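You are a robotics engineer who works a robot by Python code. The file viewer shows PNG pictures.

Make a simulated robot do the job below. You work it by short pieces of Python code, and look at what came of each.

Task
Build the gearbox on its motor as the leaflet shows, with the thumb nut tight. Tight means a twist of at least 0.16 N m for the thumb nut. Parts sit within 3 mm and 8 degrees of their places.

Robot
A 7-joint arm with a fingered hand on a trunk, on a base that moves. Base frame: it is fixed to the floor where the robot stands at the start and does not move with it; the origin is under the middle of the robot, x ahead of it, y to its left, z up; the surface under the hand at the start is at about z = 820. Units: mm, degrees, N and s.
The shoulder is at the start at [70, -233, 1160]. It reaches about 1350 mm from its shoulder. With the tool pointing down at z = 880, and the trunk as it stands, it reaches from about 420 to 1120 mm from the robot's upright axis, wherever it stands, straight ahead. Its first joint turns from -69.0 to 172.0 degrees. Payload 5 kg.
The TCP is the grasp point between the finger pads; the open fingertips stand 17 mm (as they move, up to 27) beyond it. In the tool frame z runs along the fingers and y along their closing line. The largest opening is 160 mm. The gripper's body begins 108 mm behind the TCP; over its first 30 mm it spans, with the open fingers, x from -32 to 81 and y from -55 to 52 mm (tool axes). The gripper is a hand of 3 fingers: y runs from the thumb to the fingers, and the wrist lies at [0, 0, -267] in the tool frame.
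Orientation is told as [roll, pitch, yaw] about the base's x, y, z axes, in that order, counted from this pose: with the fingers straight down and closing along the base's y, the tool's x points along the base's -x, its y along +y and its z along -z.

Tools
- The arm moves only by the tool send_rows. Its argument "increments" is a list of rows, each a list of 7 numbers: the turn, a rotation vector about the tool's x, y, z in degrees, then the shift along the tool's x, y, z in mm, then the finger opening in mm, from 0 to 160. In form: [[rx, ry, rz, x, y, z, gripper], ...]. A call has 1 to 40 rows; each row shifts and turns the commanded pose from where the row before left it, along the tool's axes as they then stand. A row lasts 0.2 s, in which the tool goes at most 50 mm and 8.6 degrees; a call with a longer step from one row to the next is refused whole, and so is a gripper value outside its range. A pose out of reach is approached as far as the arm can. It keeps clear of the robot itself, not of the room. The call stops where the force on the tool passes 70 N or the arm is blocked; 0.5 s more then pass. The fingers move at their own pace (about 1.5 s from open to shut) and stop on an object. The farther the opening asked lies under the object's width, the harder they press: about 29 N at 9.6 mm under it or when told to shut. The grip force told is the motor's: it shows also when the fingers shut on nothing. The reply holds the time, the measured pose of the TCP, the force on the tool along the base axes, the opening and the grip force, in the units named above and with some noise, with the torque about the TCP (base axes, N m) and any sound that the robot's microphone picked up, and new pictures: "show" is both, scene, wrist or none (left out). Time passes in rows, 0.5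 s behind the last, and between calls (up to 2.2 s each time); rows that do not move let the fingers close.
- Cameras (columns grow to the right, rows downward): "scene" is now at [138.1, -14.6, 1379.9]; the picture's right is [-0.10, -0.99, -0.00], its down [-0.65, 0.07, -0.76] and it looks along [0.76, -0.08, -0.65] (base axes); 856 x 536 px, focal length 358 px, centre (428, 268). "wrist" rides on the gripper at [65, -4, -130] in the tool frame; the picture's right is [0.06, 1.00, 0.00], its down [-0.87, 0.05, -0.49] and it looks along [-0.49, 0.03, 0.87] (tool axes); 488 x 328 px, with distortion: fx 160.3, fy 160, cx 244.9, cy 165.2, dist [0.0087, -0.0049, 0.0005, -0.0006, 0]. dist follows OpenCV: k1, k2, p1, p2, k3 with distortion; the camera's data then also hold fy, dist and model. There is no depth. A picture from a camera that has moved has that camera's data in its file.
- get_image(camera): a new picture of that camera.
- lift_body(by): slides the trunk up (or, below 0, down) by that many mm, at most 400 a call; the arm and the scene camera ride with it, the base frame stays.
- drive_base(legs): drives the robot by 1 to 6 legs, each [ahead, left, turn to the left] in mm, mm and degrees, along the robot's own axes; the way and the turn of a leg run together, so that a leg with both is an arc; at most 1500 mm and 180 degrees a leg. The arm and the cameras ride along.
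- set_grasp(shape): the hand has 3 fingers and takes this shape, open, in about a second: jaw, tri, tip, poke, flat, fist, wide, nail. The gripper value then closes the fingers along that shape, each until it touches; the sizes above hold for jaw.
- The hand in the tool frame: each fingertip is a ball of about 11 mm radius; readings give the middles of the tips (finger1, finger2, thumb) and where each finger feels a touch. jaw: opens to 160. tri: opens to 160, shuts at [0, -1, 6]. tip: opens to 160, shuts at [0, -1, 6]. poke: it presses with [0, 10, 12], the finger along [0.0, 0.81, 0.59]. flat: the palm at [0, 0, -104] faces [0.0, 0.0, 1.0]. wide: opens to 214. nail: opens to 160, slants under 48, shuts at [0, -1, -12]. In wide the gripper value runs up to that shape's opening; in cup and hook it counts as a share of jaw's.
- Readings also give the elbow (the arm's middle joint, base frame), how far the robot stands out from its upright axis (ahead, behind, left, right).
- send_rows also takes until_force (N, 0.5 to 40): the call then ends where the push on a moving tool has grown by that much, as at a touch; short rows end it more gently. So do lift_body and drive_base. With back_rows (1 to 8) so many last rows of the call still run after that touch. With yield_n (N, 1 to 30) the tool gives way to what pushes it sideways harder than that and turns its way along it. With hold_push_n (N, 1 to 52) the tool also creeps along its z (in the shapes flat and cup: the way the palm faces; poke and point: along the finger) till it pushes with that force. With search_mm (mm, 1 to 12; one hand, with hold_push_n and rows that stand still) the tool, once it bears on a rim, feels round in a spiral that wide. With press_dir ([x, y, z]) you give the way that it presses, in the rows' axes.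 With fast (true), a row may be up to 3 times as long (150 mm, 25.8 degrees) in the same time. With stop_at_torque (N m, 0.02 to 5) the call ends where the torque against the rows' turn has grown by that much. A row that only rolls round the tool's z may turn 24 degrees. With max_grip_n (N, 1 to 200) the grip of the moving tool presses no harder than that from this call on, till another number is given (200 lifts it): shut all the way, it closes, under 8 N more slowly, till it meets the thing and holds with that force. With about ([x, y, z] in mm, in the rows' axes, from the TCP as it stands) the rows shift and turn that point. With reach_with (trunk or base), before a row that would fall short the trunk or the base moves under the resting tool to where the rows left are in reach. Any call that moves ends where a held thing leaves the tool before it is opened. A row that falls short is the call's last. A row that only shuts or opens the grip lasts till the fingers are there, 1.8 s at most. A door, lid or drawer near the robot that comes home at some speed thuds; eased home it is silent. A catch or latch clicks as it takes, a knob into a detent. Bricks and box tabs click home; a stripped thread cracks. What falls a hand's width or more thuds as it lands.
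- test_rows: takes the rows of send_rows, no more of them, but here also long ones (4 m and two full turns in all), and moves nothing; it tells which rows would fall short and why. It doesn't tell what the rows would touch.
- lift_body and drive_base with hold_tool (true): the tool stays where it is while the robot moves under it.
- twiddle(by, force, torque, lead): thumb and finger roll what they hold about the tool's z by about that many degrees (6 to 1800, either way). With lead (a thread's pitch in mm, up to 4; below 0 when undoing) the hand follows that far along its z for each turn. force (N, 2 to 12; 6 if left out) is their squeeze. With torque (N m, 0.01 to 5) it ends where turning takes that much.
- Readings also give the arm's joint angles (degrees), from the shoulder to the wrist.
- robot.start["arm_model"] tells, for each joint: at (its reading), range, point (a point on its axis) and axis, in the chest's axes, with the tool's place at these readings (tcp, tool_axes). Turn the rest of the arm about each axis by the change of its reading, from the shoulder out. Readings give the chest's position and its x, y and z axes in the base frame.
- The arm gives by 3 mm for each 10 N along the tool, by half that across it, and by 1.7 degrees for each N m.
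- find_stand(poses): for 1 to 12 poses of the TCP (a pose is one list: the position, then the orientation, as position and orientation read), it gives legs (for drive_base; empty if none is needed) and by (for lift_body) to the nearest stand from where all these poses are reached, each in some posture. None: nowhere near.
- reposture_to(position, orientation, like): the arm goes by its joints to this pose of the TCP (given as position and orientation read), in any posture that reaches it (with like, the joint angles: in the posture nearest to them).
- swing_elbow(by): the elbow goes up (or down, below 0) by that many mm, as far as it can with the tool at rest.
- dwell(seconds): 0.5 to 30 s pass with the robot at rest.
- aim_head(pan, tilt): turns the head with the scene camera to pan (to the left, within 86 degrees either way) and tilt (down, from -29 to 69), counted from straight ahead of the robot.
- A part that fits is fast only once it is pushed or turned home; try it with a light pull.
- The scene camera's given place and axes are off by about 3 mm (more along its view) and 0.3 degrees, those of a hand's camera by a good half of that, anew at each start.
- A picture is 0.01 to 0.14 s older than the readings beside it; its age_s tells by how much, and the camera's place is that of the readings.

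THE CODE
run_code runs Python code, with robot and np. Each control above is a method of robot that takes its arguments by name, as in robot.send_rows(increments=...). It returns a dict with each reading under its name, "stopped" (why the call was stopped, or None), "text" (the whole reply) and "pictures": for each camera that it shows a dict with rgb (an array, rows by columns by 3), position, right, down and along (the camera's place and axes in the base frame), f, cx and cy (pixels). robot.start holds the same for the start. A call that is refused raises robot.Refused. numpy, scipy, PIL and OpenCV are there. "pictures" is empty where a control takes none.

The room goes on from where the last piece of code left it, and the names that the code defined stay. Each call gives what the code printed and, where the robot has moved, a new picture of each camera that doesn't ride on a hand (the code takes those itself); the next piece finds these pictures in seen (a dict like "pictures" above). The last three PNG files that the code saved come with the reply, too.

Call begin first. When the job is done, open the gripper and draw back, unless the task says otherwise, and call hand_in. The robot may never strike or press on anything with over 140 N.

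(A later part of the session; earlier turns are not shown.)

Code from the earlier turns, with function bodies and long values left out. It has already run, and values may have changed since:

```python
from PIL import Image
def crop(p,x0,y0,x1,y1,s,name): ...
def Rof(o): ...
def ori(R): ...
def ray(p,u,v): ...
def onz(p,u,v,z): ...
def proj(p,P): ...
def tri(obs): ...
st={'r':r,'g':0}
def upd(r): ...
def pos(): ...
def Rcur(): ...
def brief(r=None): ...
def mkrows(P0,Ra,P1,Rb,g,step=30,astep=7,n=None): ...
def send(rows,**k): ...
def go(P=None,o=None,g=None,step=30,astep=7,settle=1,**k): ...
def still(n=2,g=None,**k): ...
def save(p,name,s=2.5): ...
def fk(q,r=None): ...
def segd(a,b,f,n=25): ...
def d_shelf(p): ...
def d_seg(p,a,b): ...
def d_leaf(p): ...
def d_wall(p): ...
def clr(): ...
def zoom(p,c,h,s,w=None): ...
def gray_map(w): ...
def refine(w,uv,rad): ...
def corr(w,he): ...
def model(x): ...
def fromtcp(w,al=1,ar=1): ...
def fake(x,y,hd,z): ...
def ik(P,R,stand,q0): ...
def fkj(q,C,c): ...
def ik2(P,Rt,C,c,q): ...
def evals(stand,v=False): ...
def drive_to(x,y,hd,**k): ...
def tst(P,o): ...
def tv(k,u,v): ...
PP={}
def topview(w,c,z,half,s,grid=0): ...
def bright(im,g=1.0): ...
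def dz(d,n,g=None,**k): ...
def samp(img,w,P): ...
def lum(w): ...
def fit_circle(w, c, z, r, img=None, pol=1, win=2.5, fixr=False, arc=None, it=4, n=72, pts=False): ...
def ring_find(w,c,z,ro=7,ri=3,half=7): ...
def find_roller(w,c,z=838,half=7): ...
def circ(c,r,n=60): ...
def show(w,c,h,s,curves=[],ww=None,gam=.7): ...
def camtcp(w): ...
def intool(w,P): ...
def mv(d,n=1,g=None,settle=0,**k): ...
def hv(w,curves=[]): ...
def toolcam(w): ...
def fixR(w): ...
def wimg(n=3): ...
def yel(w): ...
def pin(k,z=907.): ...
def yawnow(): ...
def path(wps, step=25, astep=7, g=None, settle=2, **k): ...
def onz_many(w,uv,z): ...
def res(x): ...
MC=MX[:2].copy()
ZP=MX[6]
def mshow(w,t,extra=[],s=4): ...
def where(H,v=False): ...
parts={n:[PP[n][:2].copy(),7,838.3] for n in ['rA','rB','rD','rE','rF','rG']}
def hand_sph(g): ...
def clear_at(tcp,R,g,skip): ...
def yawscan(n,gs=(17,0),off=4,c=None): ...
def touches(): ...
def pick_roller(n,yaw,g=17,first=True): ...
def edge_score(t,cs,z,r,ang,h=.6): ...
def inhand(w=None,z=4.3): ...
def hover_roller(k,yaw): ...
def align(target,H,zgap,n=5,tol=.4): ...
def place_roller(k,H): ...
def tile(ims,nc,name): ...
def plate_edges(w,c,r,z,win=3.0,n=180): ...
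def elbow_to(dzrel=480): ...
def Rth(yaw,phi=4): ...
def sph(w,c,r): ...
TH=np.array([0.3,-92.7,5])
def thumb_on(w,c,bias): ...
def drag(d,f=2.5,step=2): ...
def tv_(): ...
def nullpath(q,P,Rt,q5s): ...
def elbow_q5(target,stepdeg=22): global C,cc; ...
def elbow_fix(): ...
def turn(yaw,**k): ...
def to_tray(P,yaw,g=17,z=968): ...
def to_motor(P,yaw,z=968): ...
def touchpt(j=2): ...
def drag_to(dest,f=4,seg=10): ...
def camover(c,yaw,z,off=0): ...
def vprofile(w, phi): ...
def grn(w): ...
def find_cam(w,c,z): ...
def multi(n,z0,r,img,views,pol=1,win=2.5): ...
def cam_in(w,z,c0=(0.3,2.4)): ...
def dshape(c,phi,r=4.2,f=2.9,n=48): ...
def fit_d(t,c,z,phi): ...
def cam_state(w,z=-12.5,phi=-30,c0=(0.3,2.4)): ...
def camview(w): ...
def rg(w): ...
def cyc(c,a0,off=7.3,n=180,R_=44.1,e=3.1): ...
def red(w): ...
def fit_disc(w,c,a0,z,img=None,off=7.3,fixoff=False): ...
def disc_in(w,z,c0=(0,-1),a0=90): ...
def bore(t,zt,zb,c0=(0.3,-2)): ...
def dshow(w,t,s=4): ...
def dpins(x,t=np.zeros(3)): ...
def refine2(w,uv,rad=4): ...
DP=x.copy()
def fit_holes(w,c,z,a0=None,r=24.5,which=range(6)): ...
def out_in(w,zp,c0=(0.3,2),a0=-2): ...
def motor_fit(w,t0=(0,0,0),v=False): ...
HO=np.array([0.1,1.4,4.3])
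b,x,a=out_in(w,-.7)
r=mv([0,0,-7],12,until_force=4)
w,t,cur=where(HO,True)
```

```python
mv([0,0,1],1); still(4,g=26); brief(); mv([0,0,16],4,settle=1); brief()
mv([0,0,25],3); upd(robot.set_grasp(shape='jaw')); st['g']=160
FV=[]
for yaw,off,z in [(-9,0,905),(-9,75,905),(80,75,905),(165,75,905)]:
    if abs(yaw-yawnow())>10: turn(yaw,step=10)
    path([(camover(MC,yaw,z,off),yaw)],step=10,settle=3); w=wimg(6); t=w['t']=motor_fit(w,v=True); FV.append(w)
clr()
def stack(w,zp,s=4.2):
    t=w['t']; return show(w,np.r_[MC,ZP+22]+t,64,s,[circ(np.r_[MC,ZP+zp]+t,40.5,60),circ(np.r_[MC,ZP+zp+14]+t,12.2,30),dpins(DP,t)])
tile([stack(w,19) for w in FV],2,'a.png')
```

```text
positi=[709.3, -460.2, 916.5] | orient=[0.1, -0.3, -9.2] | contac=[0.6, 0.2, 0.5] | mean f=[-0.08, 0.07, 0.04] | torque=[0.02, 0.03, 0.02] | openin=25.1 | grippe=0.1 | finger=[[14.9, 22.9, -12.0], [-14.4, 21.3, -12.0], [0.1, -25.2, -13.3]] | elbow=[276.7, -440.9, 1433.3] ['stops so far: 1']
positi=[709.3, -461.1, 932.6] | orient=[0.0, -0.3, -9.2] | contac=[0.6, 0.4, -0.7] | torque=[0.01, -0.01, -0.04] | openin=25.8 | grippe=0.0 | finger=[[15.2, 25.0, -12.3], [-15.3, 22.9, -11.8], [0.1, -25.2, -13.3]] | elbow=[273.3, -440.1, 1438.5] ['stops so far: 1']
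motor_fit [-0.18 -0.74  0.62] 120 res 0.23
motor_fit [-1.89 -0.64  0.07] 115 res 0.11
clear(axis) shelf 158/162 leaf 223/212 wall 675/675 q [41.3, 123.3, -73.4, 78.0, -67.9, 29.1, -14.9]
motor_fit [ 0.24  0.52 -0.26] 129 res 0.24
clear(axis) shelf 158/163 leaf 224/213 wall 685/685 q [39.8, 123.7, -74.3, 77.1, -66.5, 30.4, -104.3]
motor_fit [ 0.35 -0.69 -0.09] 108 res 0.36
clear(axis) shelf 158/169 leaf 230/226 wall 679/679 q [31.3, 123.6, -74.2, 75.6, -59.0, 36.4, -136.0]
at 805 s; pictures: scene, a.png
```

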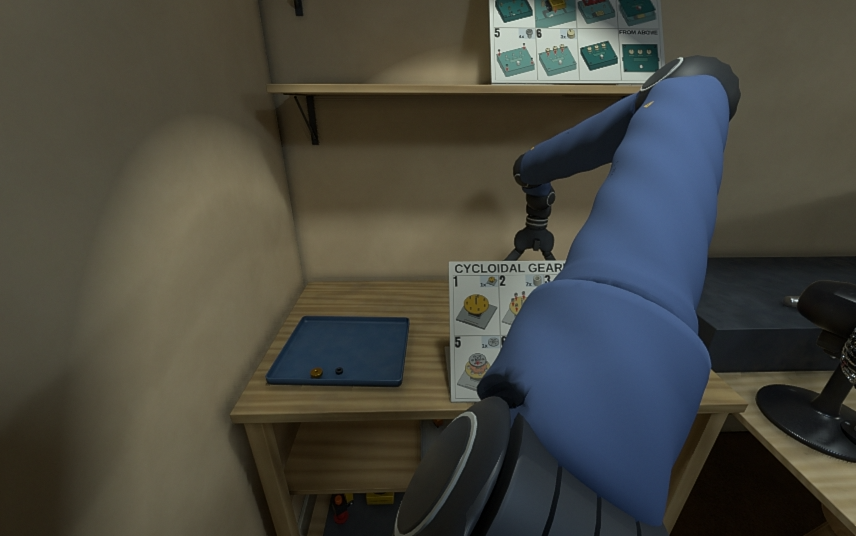

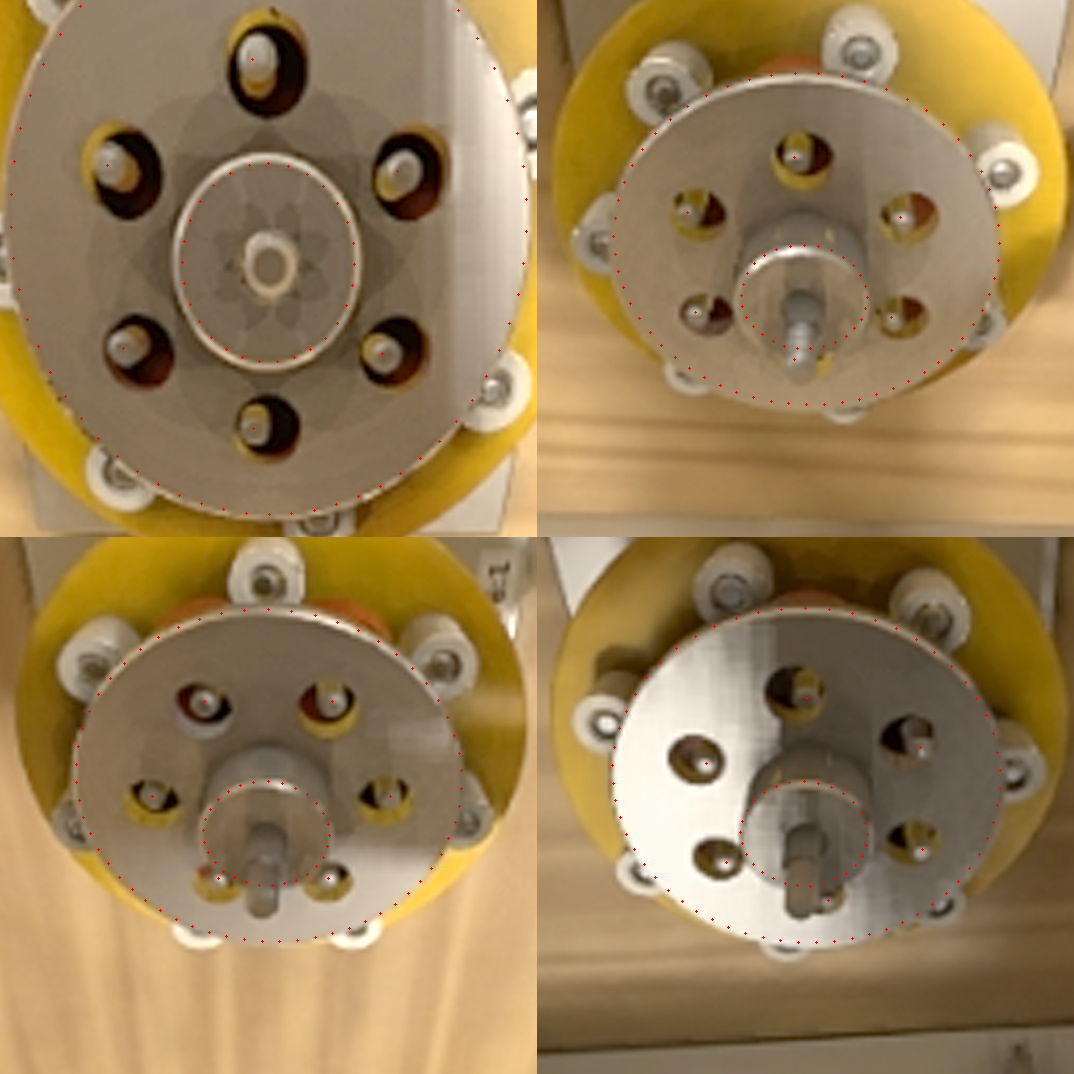

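```python
ims=[]
for w in FV[1:]:
    t=w['t']; c=lambda z:np.r_[MC,ZP+z]+t
    ims.append(show(w,c(40),26,12,[circ(c(34),4.25,20),circ(c(43.7),4,20),circ(c(53.3),2.2,14),circ(c(34),12.5,40)],ww=20))
    o=fit_circle(w,c(34),ZP+34+t[2],12.2,pol=0,win=2); print(o[0]-c(34),o[1:])
tile(ims,3,'a.png')
```

```text
[ 0.93 -0.65  0.  ] (np.float64(13.254159470530576), np.float64(0.10008172775379442), np.float64(0.7638888888888888))
[ 0.09 -0.28  0.  ] (np.float64(12.914717715204798), np.float64(0.19740133273946192), np.float64(0.9027777777777778))
[-0.27 -0.44  0.  ] (np.float64(13.055807429958287), np.float64(0.1020218652565692), np.float64(0.7916666666666666))
at 805 s; pictures: a.png
```

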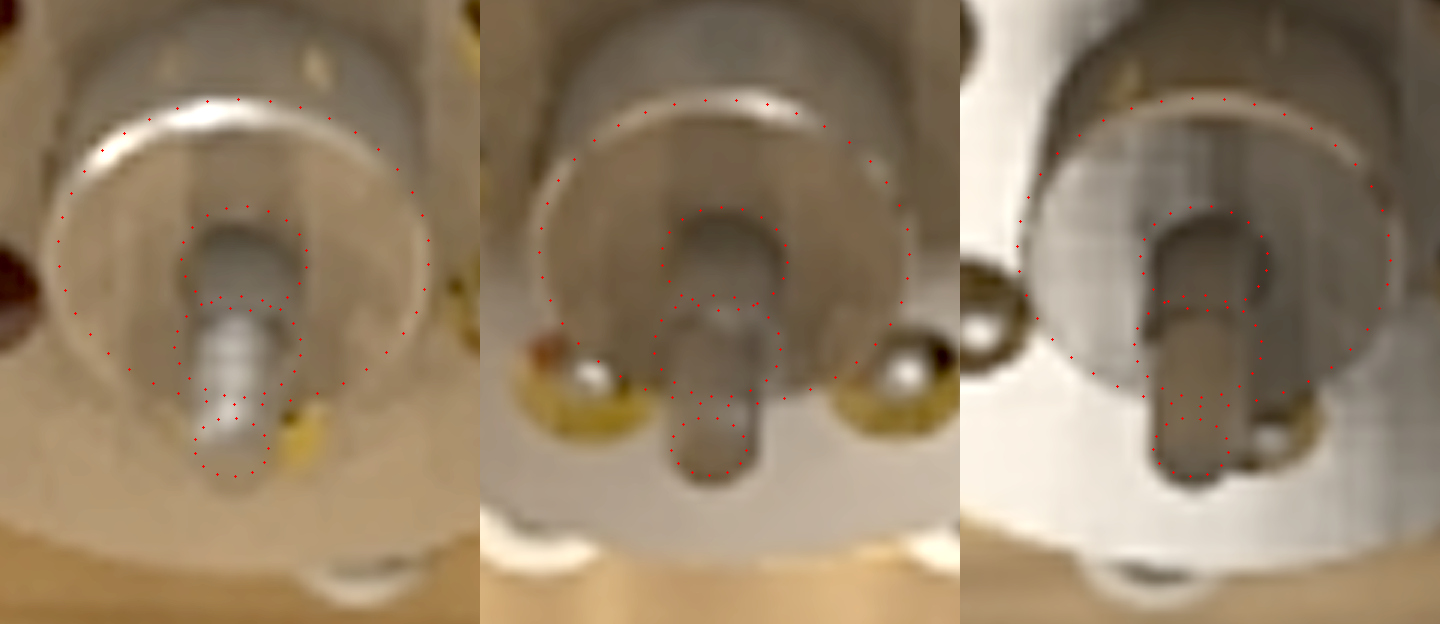

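```python
path([([*pos()[:2],970],None)],step=12,settle=0)
to_tray([540,100,875],170,g=160); clr()
NV=[wimg(6)]
path([([470,105,872],170)],step=10,settle=3); NV.append(wimg(6))
ims=[]
for w in NV:
    for n,r_,z in [('sp',9,830.3),('nut',14,836.3)]:
        o=fit_circle(w,PP[n],z,r_,pol=0,win=2.5); print(n,o)
        ims.append(show(w,np.r_[PP[n][:2],z-3],24,9,[circ(o[0],r_,30),circ(np.r_[o[0][:2],824.3],r_,30)]))
tile(ims,4,'a.png')
```

```text
clear(axis) shelf 288/300 leaf 241/273 wall 184/181 q [-6.7, 114.0, -7.0, 112.3, -67.7, 16.2, -82.5]
sp (array([489.73,  85.17, 830.3 ]), np.float64(9.047018591753185), np.float64(0.18576458044864985), np.float64(0.9722222222222222))
nut (array([484.39, 136.02, 836.3 ]), np.float64(13.79338189778818), np.float64(0.17658585387703596), np.float64(0.7083333333333334))
sp (array([491.05,  85.55, 830.3 ]), np.float64(8.728459076904825), np.float64(0.10211807548420282), np.float64(0.7083333333333334))
nut (array([486.43, 135.94, 836.3 ]), np.float64(13.369727286361481), np.float64(0.2537826198347499), np.float64(0.7916666666666666))
at 818 s; pictures: scene, a.png
```

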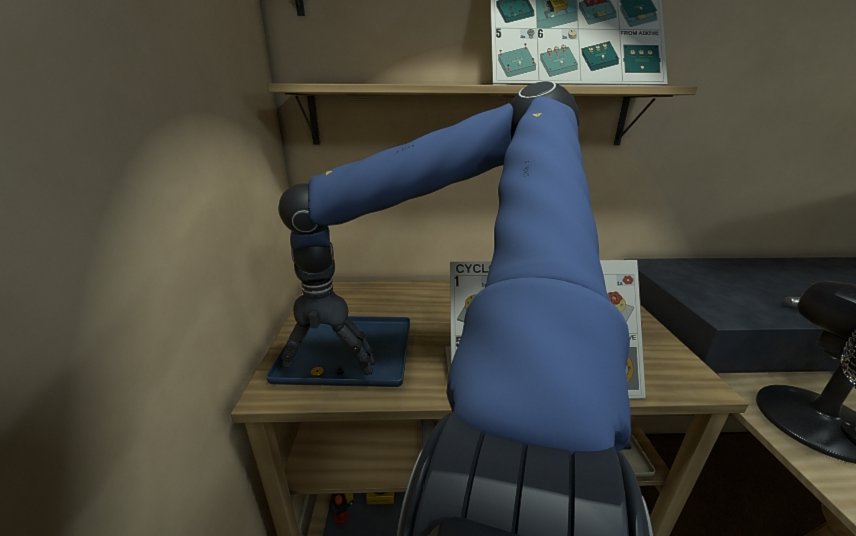

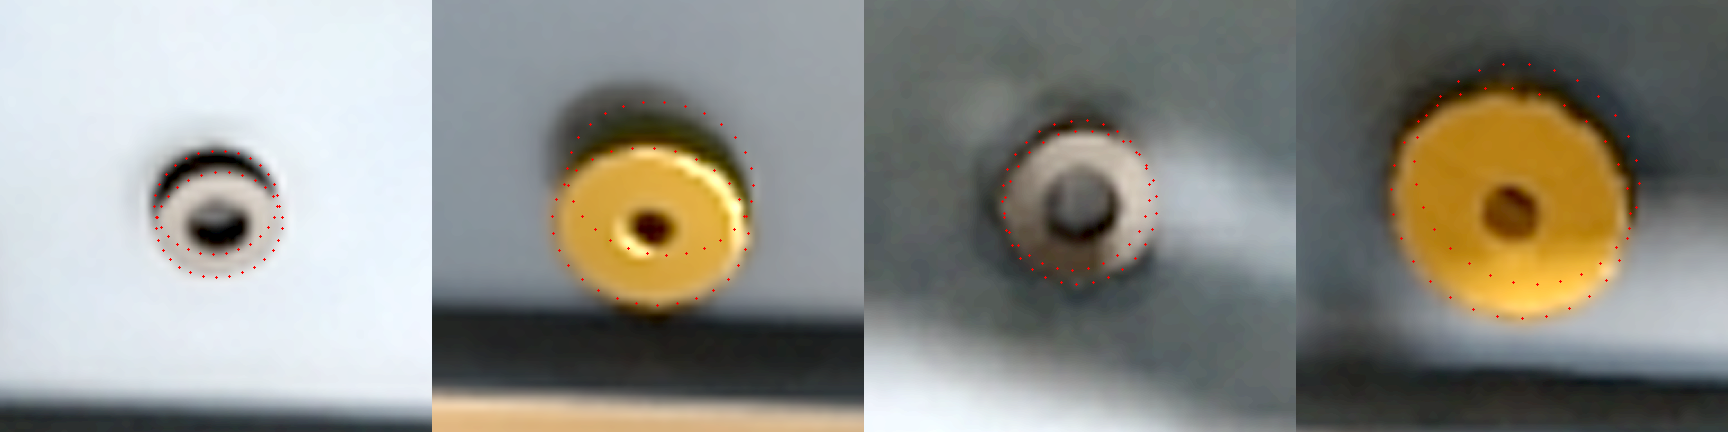

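```python
def find_sp(w,c,z=830.3,half=8):
    img=np.log(w['f32'][...,0]+3)-np.log(w['f32'][...,2]+3)
    a=np.arange(-half,half+.1,.5); G=np.stack(np.meshgrid(a,a),-1).reshape(-1,2)+np.array(c[:2])
    sc=edge_score(w,G,z,9,np.arange(0,360,15))+edge_score(w,G,z,4.5,np.arange(0,360,15)); c=G[sc.argmax()]
    return fit_circle(w,c,z,9,pol=0,win=1.5),fit_circle(w,c,z,4.5,pol=0,win=1.5)
R=Rth(170,6); c=np.r_[490.3,85.4,830.3]; P=c+[0,0,45]-R@[0,-76,5]; print(P)
go([*pos()[:2],885],[0,0,170]); go(P,R,step=12,settle=3); clr()
w=wimg(4); o,i=find_sp(w,c); print(o,i); a=show(w,o[0],30,8,[circ(o[0],9,30)])
assert np.linalg.norm(o[0]-c)<3
tp=camtcp(w)+w['R']@TH; d=np.r_[o[0][:2]-[.5,0],848]-tp
mv([d[0],d[1],0],3); mv([0,0,d[2]],5,settle=2); r=mv([0,0,-12],16,until_force=1.5); still(3,hold_push_n=3); brief(); print('ball',pos()+Rcur()@TH)
tq=touchpt(); assert tq is not None and np.linalg.norm(tq[:2]-TH[:2])<3.5 and touches()==1
for it in range(4):
    r=mv([14,0,0],10,settle=1,hold_push_n=3.5); tq=touchpt(); print(pos()+Rcur()@TH,tq,touches())
    if tq is None or np.linalg.norm(tq[:2]-TH[:2])>3.5: break
tp=pos()+Rcur()@TH
mv([0,0,10],5); mv(np.r_[(Rcur()@[0,-14,0])[:2],30],4,settle=2)
w=wimg(4); o,i=find_sp(w,tp,half=12); print(o,i); tile([a,show(w,o[0],30,8,[circ(o[0],9,30)])],2,'a.png'); clr()
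```

```text
[477.27  11.48 888.22]
clear(axis) shelf 321/333 leaf 255/188 wall 247/247 q [6.5, 119.7, -22.5, 122.4, -67.3, 18.1, -81.1]
(array([490.38,  85.68, 830.3 ]), np.float64(8.891128846379765), np.float64(0.10952937600000112), np.float64(1.0)) (array([490.53,  85.28, 830.3 ]), np.float64(4.685005941463686), np.float64(0.10221117762863052), np.float64(0.6944444444444444))
positi=[474.8, -3.2, 854.8] | orient=[5.5, -0.4, 170.3] | contac=[-0.3, -1.2, 2.3] | mean f=[0.26, -0.09, 1.39] | torque=[0.23, 0.0, -0.01] | openin=159.3 | grippe=0.0 | finger=[[15.8, 91.5, 7.3], [-14.9, 91.9, 7.2], [0.0, -93.0, 3.9]] | elbow=[365.5, -334.5, 1414.5] ['touch: [-, -, [0.0, -95.9, 14.1]]', 'stops so far: 1']
ball [490.47  87.25 840.94]
[504.67  86.54 842.32] [ -0.2 -95.   14. ] 1
[518.47  85.94 841.62] [  1.9 -95.2  13.2] 1
[534.    84.79 841.46] [  1.4 -95.   14.3] 1
[547.58  84.32 841.72] [  0.5 -96.3  14.2] 1
(array([545.17,  83.89, 830.3 ]), np.float64(9.007636305105079), np.float64(0.1091770024395089), np.float64(0.9583333333333334)) (array([544.94,  83.79, 830.3 ]), np.float64(4.507396554269907), np.float64(0.10158655394407567), np.float64(0.875))
clear(axis) shelf 286/289 leaf 249/197 wall 237/237 q [3.5, 119.3, -21.2, 114.8, -68.4, 20.0, -87.4]
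at 841 s; pictures: scene, a.png
```

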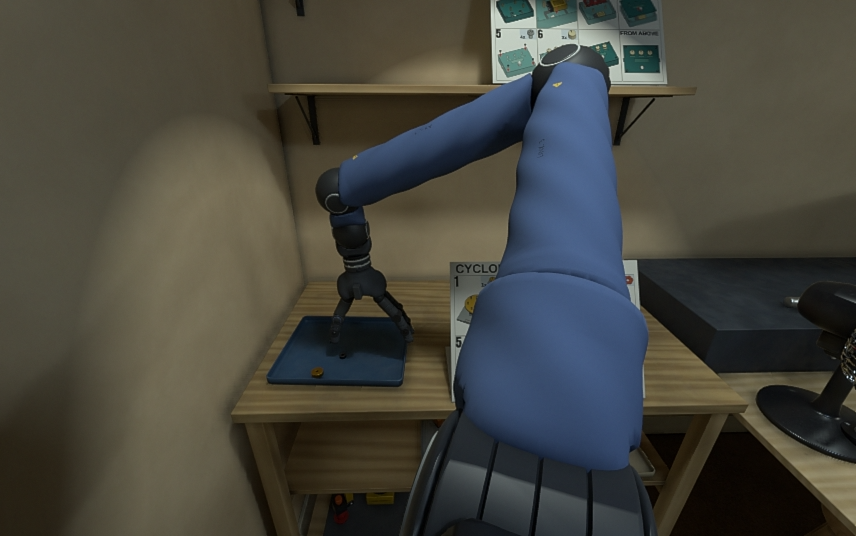

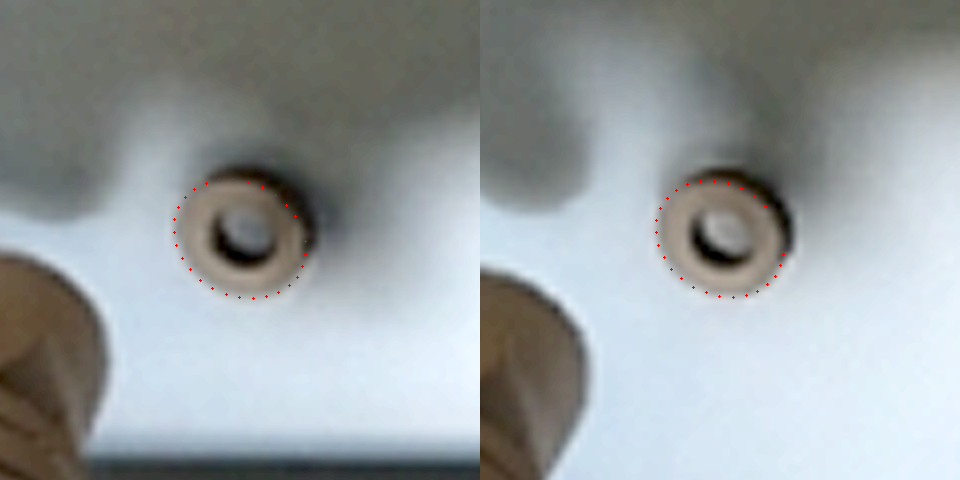

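```python
o,i=find_sp(w,o[0],z=832.3,half=3); c=o[0].copy(); print(c)
go([535,40,890],[0,0,170],g=60); upd(robot.set_grasp(shape='nail')); still(8,g=24); turn(120)
yaw=120; R=Rof([0,0,yaw]); P=c-R@[0,3.7,0]; P[2]=848
path([([P[0],P[1],865],yaw),(P,yaw)],step=12,settle=3)
w=wimg(4); o,i=find_sp(w,c,z=832.3,half=5); t=intool(w,o[0]); print(o,t); assert np.linalg.norm(o[0]-c)<4
d=w['R']@np.array([t[0]-.3,t[1]-3.7,0]); mv([d[0],d[1],-12],3,settle=1)
r=mv([0,0,-18],18,until_force=2); brief(); still(4,hold_push_n=3); brief()
def sp_in(w,z=-9.2,c0=(.3,3.7),half=2.5):
    t=toolcam(w); o,i=find_sp(t,c0,z=z,half=half); print('spacer',o,i[:3]); return o,i,show(t,np.r_[0,3.7,z],24,10,[circ(o[0],9,30),circ(np.r_[o[0][:2],z+8],9,30),circ(i[0],i[1],20)],ww=32)
o,i,a=sp_in(wimg(6))
still(2,g=0,max_grip_n=3.5,hold_push_n=3); still(5,hold_push_n=3); brief(); o,i,b=sp_in(wimg(6))
mv([0,0,5],3,settle=4); brief(); o,i,c_=sp_in(wimg(6))
upd(robot.dwell(seconds=3)); brief(); o,i,d_=sp_in(wimg(6)); tile([a,b,c_,d_],2,'a.png')
```

```text
[545.76  83.16 832.3 ]
(array([546.47,  81.67, 832.3 ]), np.float64(8.788501845433249), np.float64(0.10132177496031414), np.float64(1.0)) [ 0.17  1.84 15.82]
positi=[551.5, 83.2, 823.5] | orient=[-0.5, 0.0, 119.7] | contac=[-0.3, 0.8, 0.4] | torque=[-0.03, -0.01, 0.02] | openin=24.3 | grippe=0.1 | finger=[[14.5, 23.5, -12.5], [-15.2, 22.7, -13.3], [0.0, -24.4, -13.3]] | elbow=[413.7, -293.8, 1353.8] | stoppe=stopped in row 15: the force on the tool changed by as much as was asked; the commanded pose now lies on the row's line, as far along as the tool got ['stops so far: 1', "stopped in row 15: the force on the tool changed by as much as was asked; the commanded pose now lies on the row's line, as far along as the tool got"]
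positi=[549.8, 84.7, 821.9] | orient=[-0.4, 0.0, 119.7] | contac=[-0.8, -0.9, 3.1] | mean f=[-0.32, 0.01, 2.72] | torque=[0.0, 0.08, -0.04] | openin=24.3 | grippe=0.0 | finger=[[14.5, 23.5, -12.5], [-15.2, 22.7, -13.3], [0.0, -24.4, -13.3]] | elbow=[415.1, -292.8, 1353.2] ['touch: [[13.7, 18.7, -0.7], [-15.6, 19.0, -1.2], -]', 'stops so far: 1']
spacer (array([-0.71,  3.53, -9.2 ]), np.float64(8.891520692547477), np.float64(0.10542135044069045), np.float64(0.9722222222222222)) (array([-0.74,  3.54, -9.2 ]), np.float64(4.641988654474295), np.float64(0.17869857938246447))
positi=[550.0, 84.9, 821.6] | orient=[-0.4, 0.0, 119.8] | contac=[0.3, -0.5, 3.8] | mean f=[-0.56, -0.65, 3.64] | torque=[0.0, 0.07, 0.02] | openin=5.0 | grippe=3.5 | finger=[[14.6, 9.7, -12.5], [-14.6, 12.1, -12.1], [-0.2, -15.7, -13.6]] | elbow=[415.1, -292.8, 1353.2] ['touch: [[7.1, 6.7, -10.3], [-12.5, 8.5, -5.2], [-1.0, -6.3, -9.5]]', 'stops so far: 1']
spacer (array([-0.33,  1.89, -9.2 ]), np.float64(8.900644002298868), np.float64(0.4848407595449622), np.float64(0.8888888888888888)) (array([-0.56,  1.13, -9.2 ]), np.float64(4.334529981916519), np.float64(0.19259355667507005))
positi=[550.3, 85.1, 827.4] | orient=[-0.5, 0.0, 119.7] | contac=[0.3, -0.1, -0.4] | mean f=[0.05, 0.08, -0.13] | torque=[0.0, 0.0, -0.01] | openin=4.4 | grippe=3.5 | finger=[[14.6, 9.7, -12.5], [-14.6, 12.1, -12.1], [-0.3, -15.9, -13.0]] | elbow=[412.6, -291.2, 1351.4] ['touch: [[6.7, 5.8, -9.0], [-8.8, 5.3, -8.2], [-2.2, -6.0, -9.1]]', 'stops so far: 1']
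spacer (array([ 0.5 ,  1.76, -9.2 ]), np.float64(9.053560323151526), np.float64(0.5941741772379823), np.float64(0.9444444444444444)) (array([ 0.75,  1.18, -9.2 ]), np.float64(5.6632898658444), np.float64(0.37191877690047415))
positi=[550.3, 85.0, 827.2] | orient=[-0.5, 0.0, 119.7] | contac=[0.1, -0.8, 0.2] | mean f=[-0.07, 0.07, 0.1] | torque=[0.0, 0.01, 0.0] | openin=4.4 | grippe=3.2 | finger=[[14.6, 9.7, -12.5], [-14.6, 12.1, -12.1], [-0.3, -15.9, -13.0]] | elbow=[415.6, -290.6, 1353.9] ['touch: [[6.6, 5.9, -9.3], [-9.1, 5.9, -8.0], [-2.0, -6.2, -8.8]]', 'stops so far: 1']
spacer (array([ 0.63,  1.42, -9.2 ]), np.float64(9.069272364344798), np.float64(0.4048670926509912), np.float64(0.9722222222222222)) (array([ 0.45,  1.04, -9.2 ]), np.float64(5.498169161336506), np.float64(0.21085904081333462))
at 864 s; pictures: scene, a.png
```

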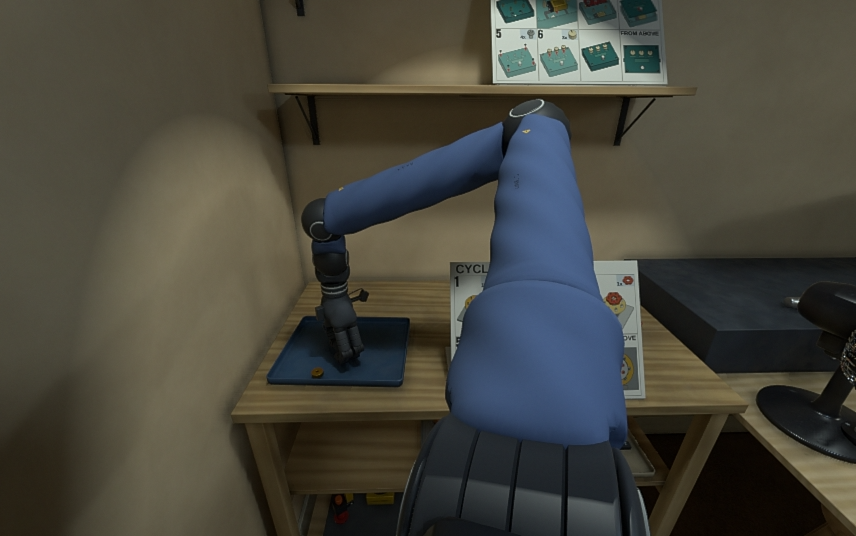

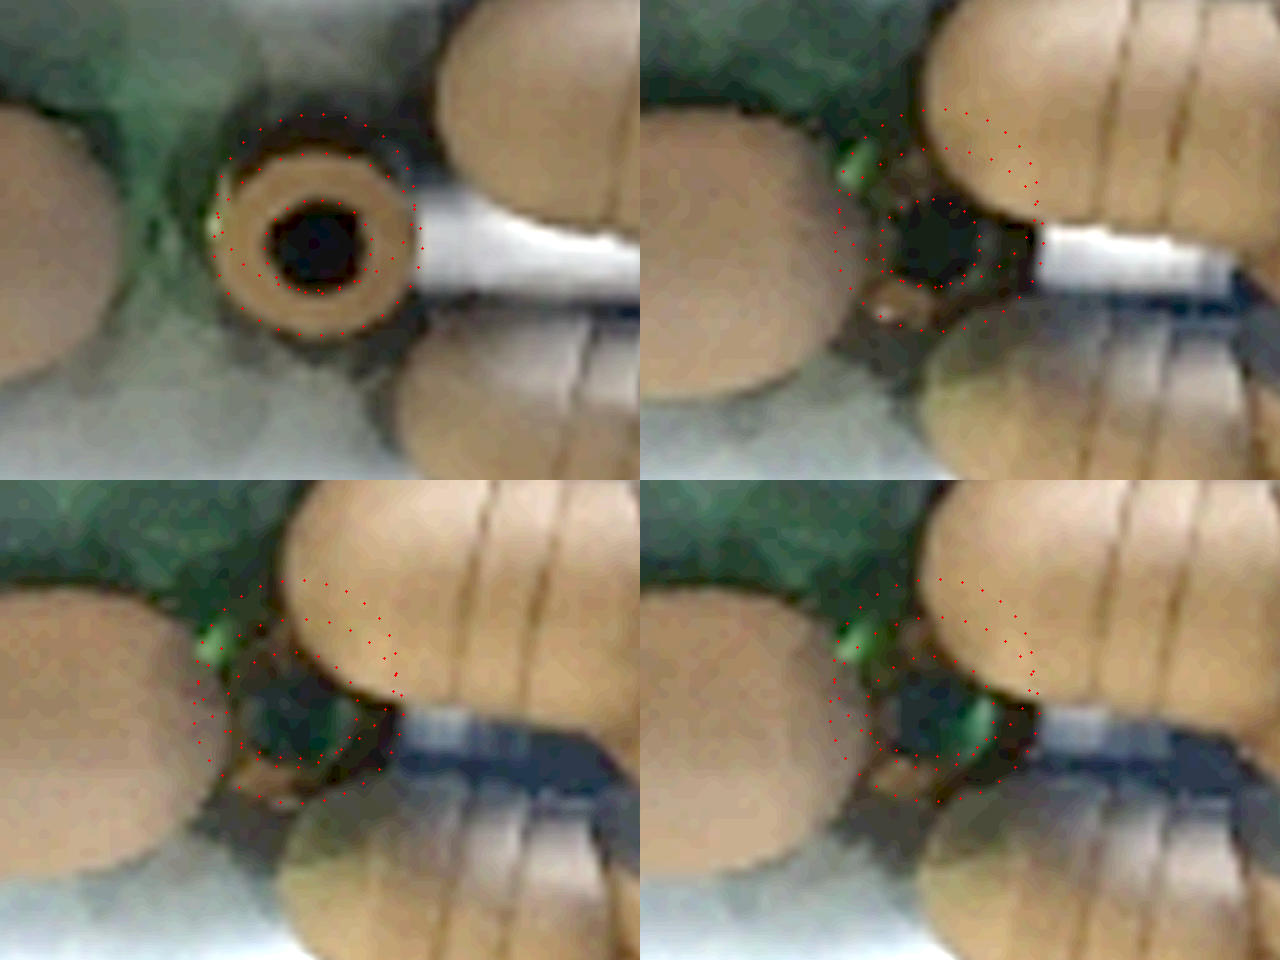

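```python
mv([0,0,16],4,settle=2); brief(); assert touches()==3
HS=np.array([0,1.3,-1.2]); yaw=60; R=Rof([0,0,yaw]); T=np.r_[MC,0]-R@HS; T[2]=956; del parts['sp']
to_motor(T,yaw,z=960); brief(); clr()
w=wimg(10); o,i,a=sp_in(w,c0=(0,1.3),half=1.5); t=motor_fit(w,v=True)
tile([a,mshow(w,t,s=3)],2,'a.png')
```

```text
positi=[550.1, 84.1, 842.6] | orient=[-0.5, 0.0, 119.7] | contac=[-0.4, 0.3, 0.1] | mean f=[0.25, -0.54, -0.38] | torque=[-0.02, 0.02, -0.01] | openin=4.4 | grippe=4.0 | finger=[[14.6, 9.7, -12.5], [-14.6, 12.1, -12.1], [-0.3, -15.9, -13.0]] | elbow=[409.5, -295.0, 1364.2] ['touch: [[6.8, 6.0, -8.8], [-9.2, 5.9, -8.2], [-2.2, -6.3, -8.4]]', 'stops so far: 1']
STOPPED time_s: 874.7
position: [701.4, -356.3, 958.9]
orientation: [0.5, -0.1, 60.2]
contact_force: [0.4, 0.1, 0.0]
torque: [0.0, 0.02, 0.02]
opening: 0.0
gripper_force: 3.5
shape: nail
fingertips: [[15.5, 6.7, -10.6], [-15.5, 7.6, -11.5], [-0.2, -10.0, -14.4]]
joint angles: [24.4, 127.9, -62.8, 85.2, -60.0, 36.6, -21.2]
elbow: [278.1, -421.8, 1458.2]
joints allow a turn about the tool's z of: [200.0, -220.0]
trunk travel left (down, up): [-552.0, 388.0]
robot x, y, heading: [-318.7, -51.7, 61.9]
stands out: [301.0, 280.0, 280.0, 1121.0]
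chest position: [-309.4, -53.1, 1161.2]
chest axes: [[0.4731, 0.881, -0.0009], [-0.881, 0.4731, 0.0068], [0.0065, -0.0025, 1.0]]
head pan, tilt: [-70.0, 24.9]
heard: thud
stops so far: 1
stopped in row 4: the held thing left the tool; the commanded pose is now the measured one
Traceback (most recent call last):
  File "code93", line 3, in <module>
    to_motor(T,yaw,z=960); brief(); clr()
    ~~~~~~~~^^^^^^^^^^^^^
  File "code51", line 23, in to_motor
    path([([700,-350,z],yaw),([P[0],P[1],z],yaw)])
    ~~~~^^^^^^^^^^^^^^^^^^^^^^^^^^^^^^^^^^^^^^^^^^
  File "code29", line 17, in path
    if r['stopped'] or 'out of reach' in r['text']: print('STOPPED',r['text']); raise RuntimeError('stopped')
                                                                                ^^^^^^^^^^^^^^^^^^^^^^^^^^^^^
RuntimeError: stopped
at 875 s; pictures: scene
```

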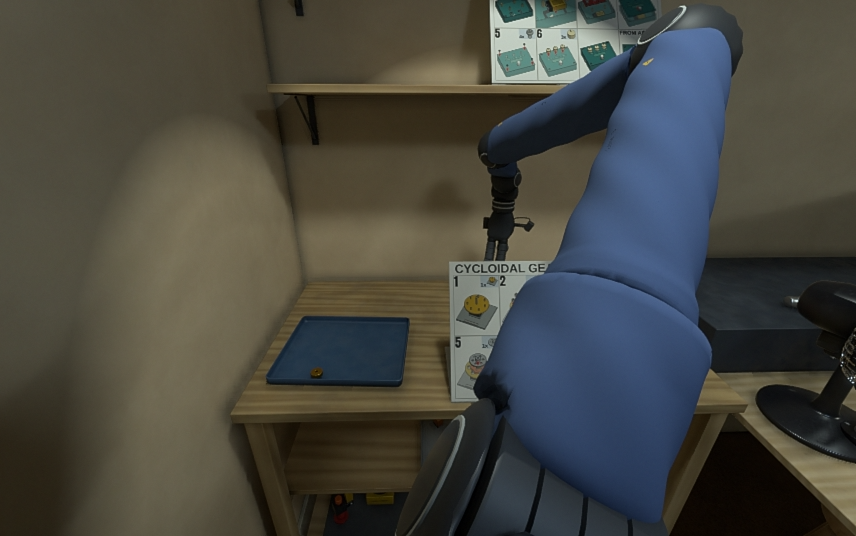

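```python
still(8,g=120); w=wimg(4); save(w,'a.png',3); LV=[w]
```

```text
at 877 s; pictures: scene, a.png
```

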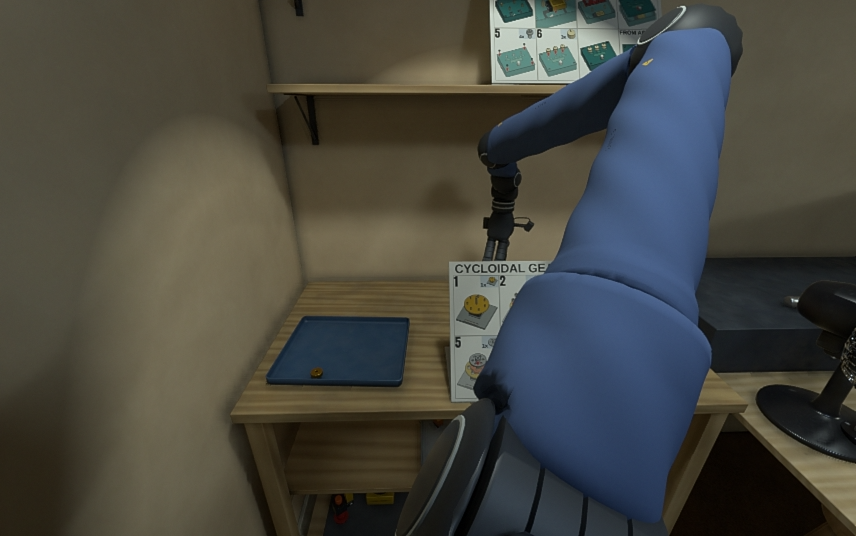

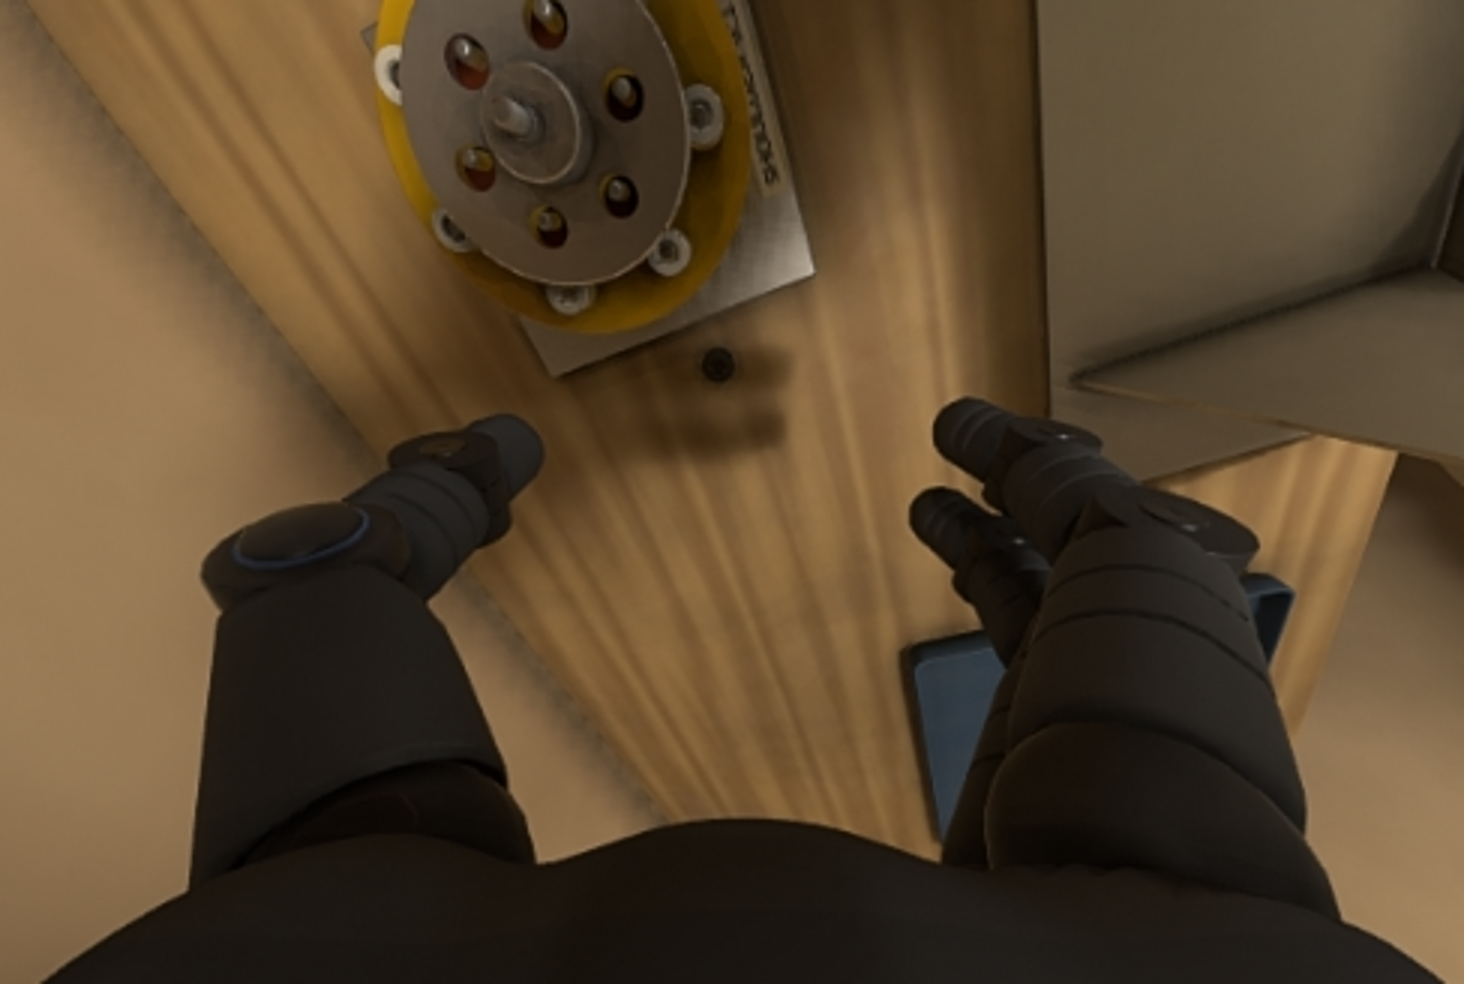

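```python
c=onz(w,717/3,364/3,828); print(c)
upd(robot.set_grasp(shape='jaw')); st['g']=160
path([([700,-345,900],0)],step=12,g=100,settle=3); clr(); w=wimg(6); LV.append(w)
o,i=find_sp(w,c,z=828,half=6); print(o,i); SPc=o[0].copy()
print('to motor',np.linalg.norm(SPc[:2]-MC))
for uv in [(813,272),(554,377)]: print(onz(LV[0],uv[0]/3,uv[1]/3,826))
tile([show(w,(245,130),125,3,[circ(o[0],9,20)],ww=200),bright(topview(w,SPc,826,60,6,10))],2,'a.png')
```

```text
[ 708.77 -358.96  828.  ]
clear(axis) shelf 157/158 leaf 228/199 wall 563/563 q [35.0, 121.7, -63.2, 85.6, -68.8, 24.8, 35.5]
(array([ 706.22, -358.76,  828.  ]), np.float64(9.70778364443986), np.float64(0.2674565399598947), np.float64(0.9305555555555556)) (array([ 707.34, -358.35,  828.  ]), np.float64(4.199892532811387), np.float64(0.10548689561355085), np.float64(1.0))
to motor 100.1713036994758
[ 644.96 -378.03  826.  ]
[ 792.97 -391.95  826.  ]
at 881 s; pictures: scene
```

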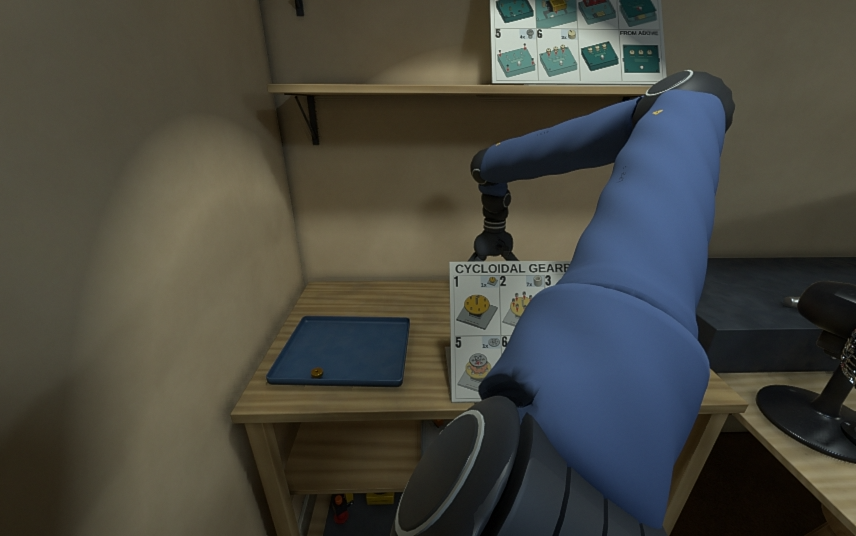

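```python
print(st['r']['text']); save(w,'b.png',3)
```

```text
time_s: 881.0
position: [705.0, -343.6, 909.8]
orientation: [-2.1, -0.5, 2.0]
contact_force: [18.6, 2.8, 17.7]
mean force: [18.44, 2.57, 18.76]
torque: [-1.22, -0.1, 1.32]
opening: 99.6
gripper_force: 0.0
shape: jaw
fingertips: [[15.8, 59.3, 6.2], [-14.6, 59.9, 5.7], [0.1, -62.9, 4.0]]
touch: [-, -, [6.3, -71.4, 12.8]]
joint angles: [35.0, 121.7, -63.2, 85.6, -68.8, 24.8, 35.5]
elbow: [295.0, -453.8, 1390.3]
joints allow a turn about the tool's z of: [140.0, -280.0]
trunk travel left (down, up): [-552.0, 388.0]
robot x, y, heading: [-318.7, -51.7, 61.9]
stands out: [318.0, 280.0, 280.0, 1099.0]
chest position: [-309.7, -52.4, 1161.6]
chest axes: [[0.4728, 0.8812, -0.0012], [-0.8812, 0.4727, 0.0066], [0.0064, -0.002, 1.0]]
head pan, tilt: [-70.0, 24.9]
stops so far: 1
at 881 s; pictures: b.png
```

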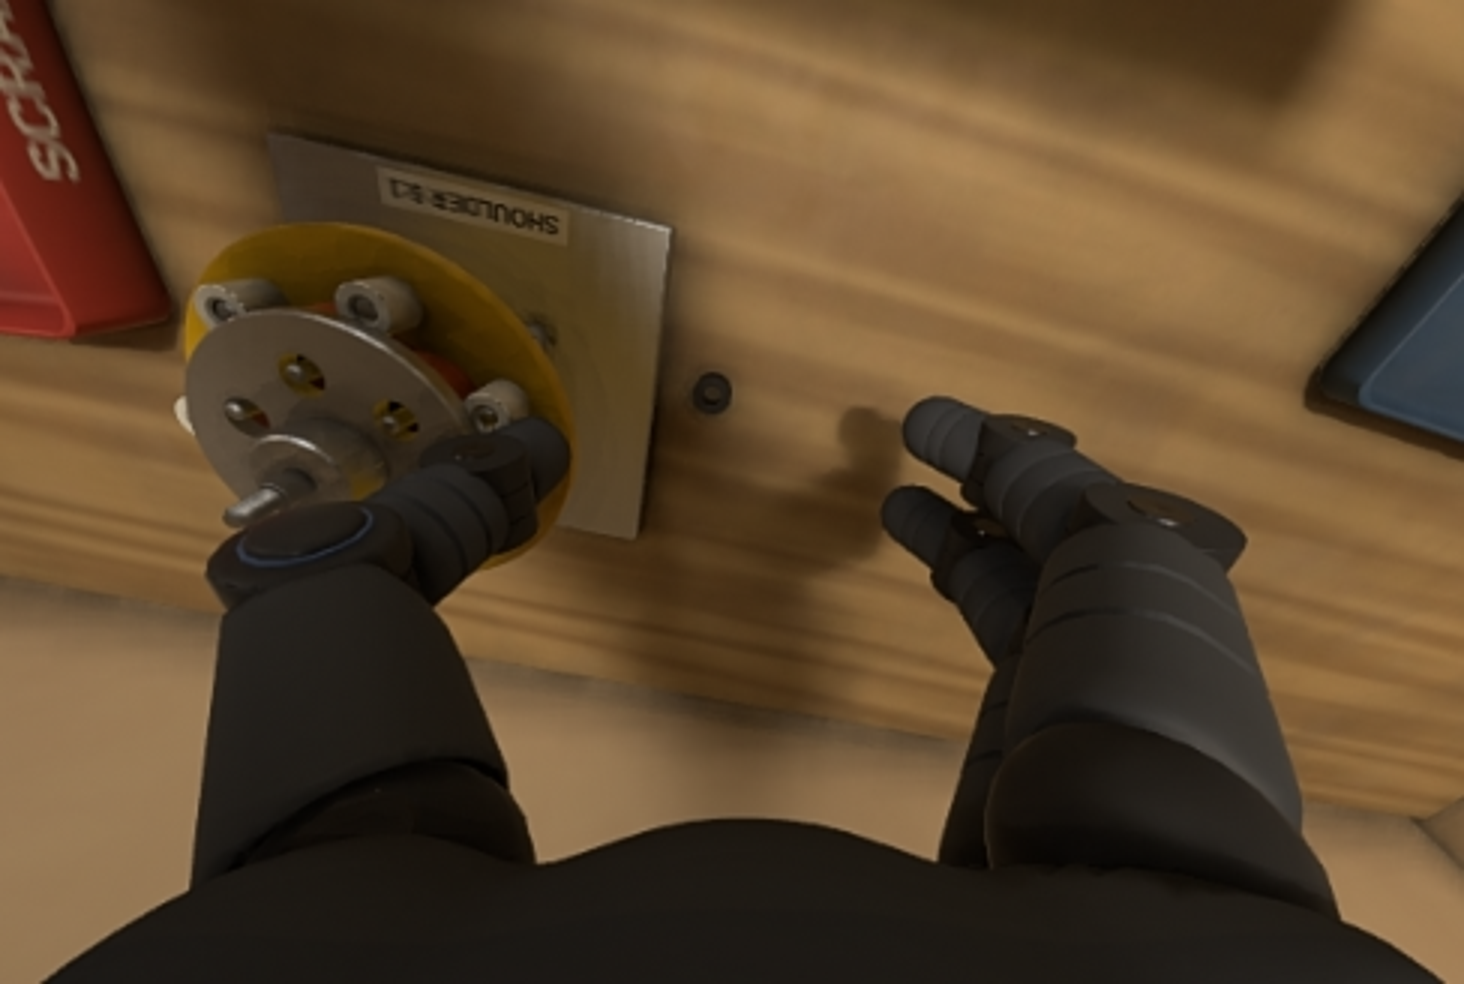

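```python
import inspect
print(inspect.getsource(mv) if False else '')
print(pos(), st['r']['force'] if 'force' in st['r'] else list(st['r'].keys()))
r=mv([0,0,14],3)
brief()
```

```text
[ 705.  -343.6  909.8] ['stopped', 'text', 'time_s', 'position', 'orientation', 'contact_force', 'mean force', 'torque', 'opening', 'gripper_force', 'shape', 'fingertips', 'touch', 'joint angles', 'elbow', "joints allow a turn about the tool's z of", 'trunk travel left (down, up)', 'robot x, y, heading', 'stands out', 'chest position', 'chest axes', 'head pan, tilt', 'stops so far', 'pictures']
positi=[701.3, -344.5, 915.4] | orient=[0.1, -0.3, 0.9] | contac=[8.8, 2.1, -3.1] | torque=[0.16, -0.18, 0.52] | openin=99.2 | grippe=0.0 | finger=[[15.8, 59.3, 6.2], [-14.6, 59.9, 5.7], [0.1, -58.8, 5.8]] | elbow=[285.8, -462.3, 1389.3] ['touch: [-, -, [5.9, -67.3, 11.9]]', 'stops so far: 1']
at 882 s; pictures: scene
```

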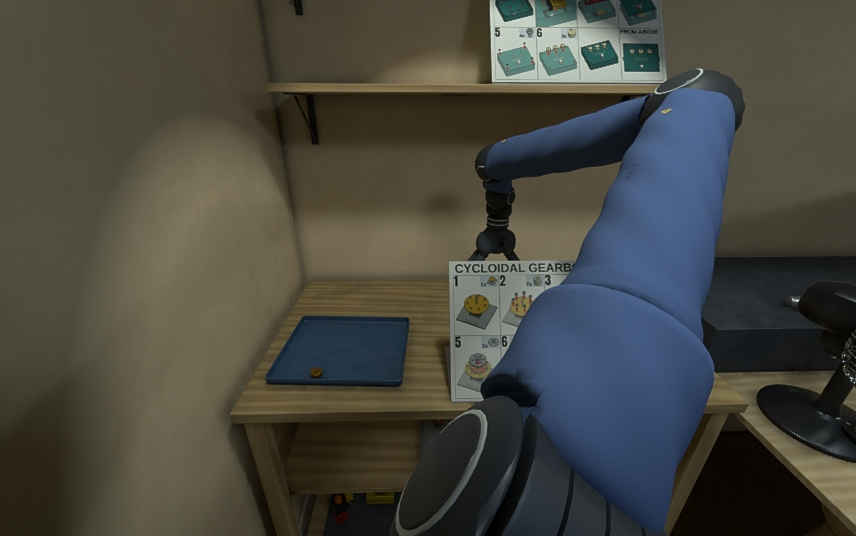

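```python
r=mv([4,14,0],3)
brief()
r=mv([0,20,22],4)
brief()
w=wimg('a')
```

```text
positi=[705.3, -331.4, 914.8] | orient=[-0.1, 0.0, -0.1] | contac=[0.4, -0.1, -0.2] | torque=[-0.02, -0.02, 0.04] | openin=100.4 | grippe=0.0 | finger=[[15.8, 59.3, 6.2], [-14.6, 59.9, 5.7], [-0.5, -62.6, 4.9]] | elbow=[293.7, -456.4, 1387.8] ['stops so far: 1']
positi=[704.7, -312.5, 938.4] | orient=[-0.1, 0.0, -0.1] | contac=[-0.2, -0.2, -1.0] | torque=[0.01, -0.03, -0.04] | openin=99.9 | grippe=0.0 | finger=[[15.8, 59.3, 6.2], [-14.6, 59.9, 5.7], [-0.6, -62.0, 5.3]] | elbow=[292.3, -439.6, 1410.2] ['stops so far: 1']
Traceback (most recent call last):
  File "code98", line 5, in <module>
    w=wimg('a')
  File "code28", line 7, in wimg
    def wimg(n=3): return fixR(_wimg(n))
                               ~~~~~^^^
  File "code6", line 38, in wimg
    ps=[robot.get_image(camera='wrist')['pictures']['wrist'] for i in range(n)]
                                                                      ~~~~~^^^
TypeError: 'str' object cannot be interpreted as an integer
at 885 s; pictures: scene
```

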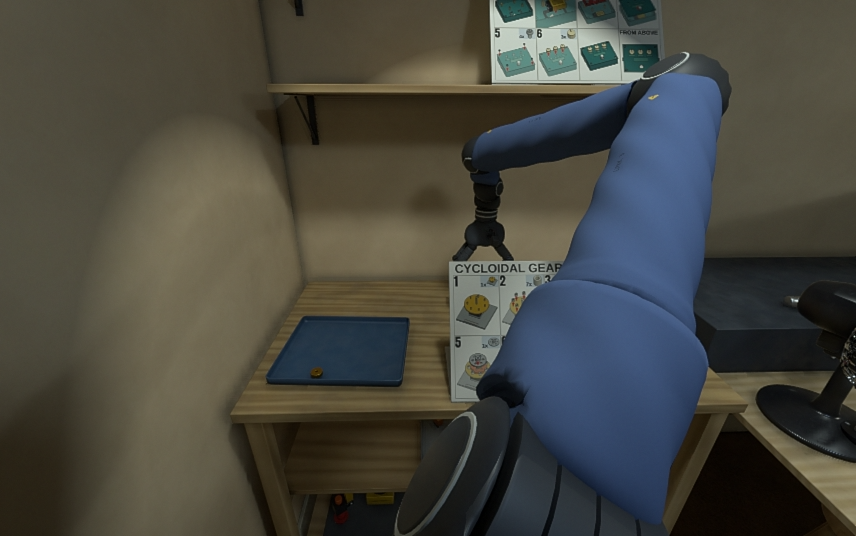

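```python
w=wimg(3)
from PIL import Image
im=Image.fromarray(np.clip(w['rgb'],0,255).astype(np.uint8)).resize((488*3,328*3),Image.LANCZOS); im.save('w.png')
import inspect
print(w.keys())
```

```text
dict_keys(['position', 'right', 'down', 'along', 'f', 'cx', 'cy', 'fy', 'dist', 'model', 'age_s', 'rgb', 'f32', 'allpos', 'tcp', 'R'])
at 885 s; pictures: w.png
```

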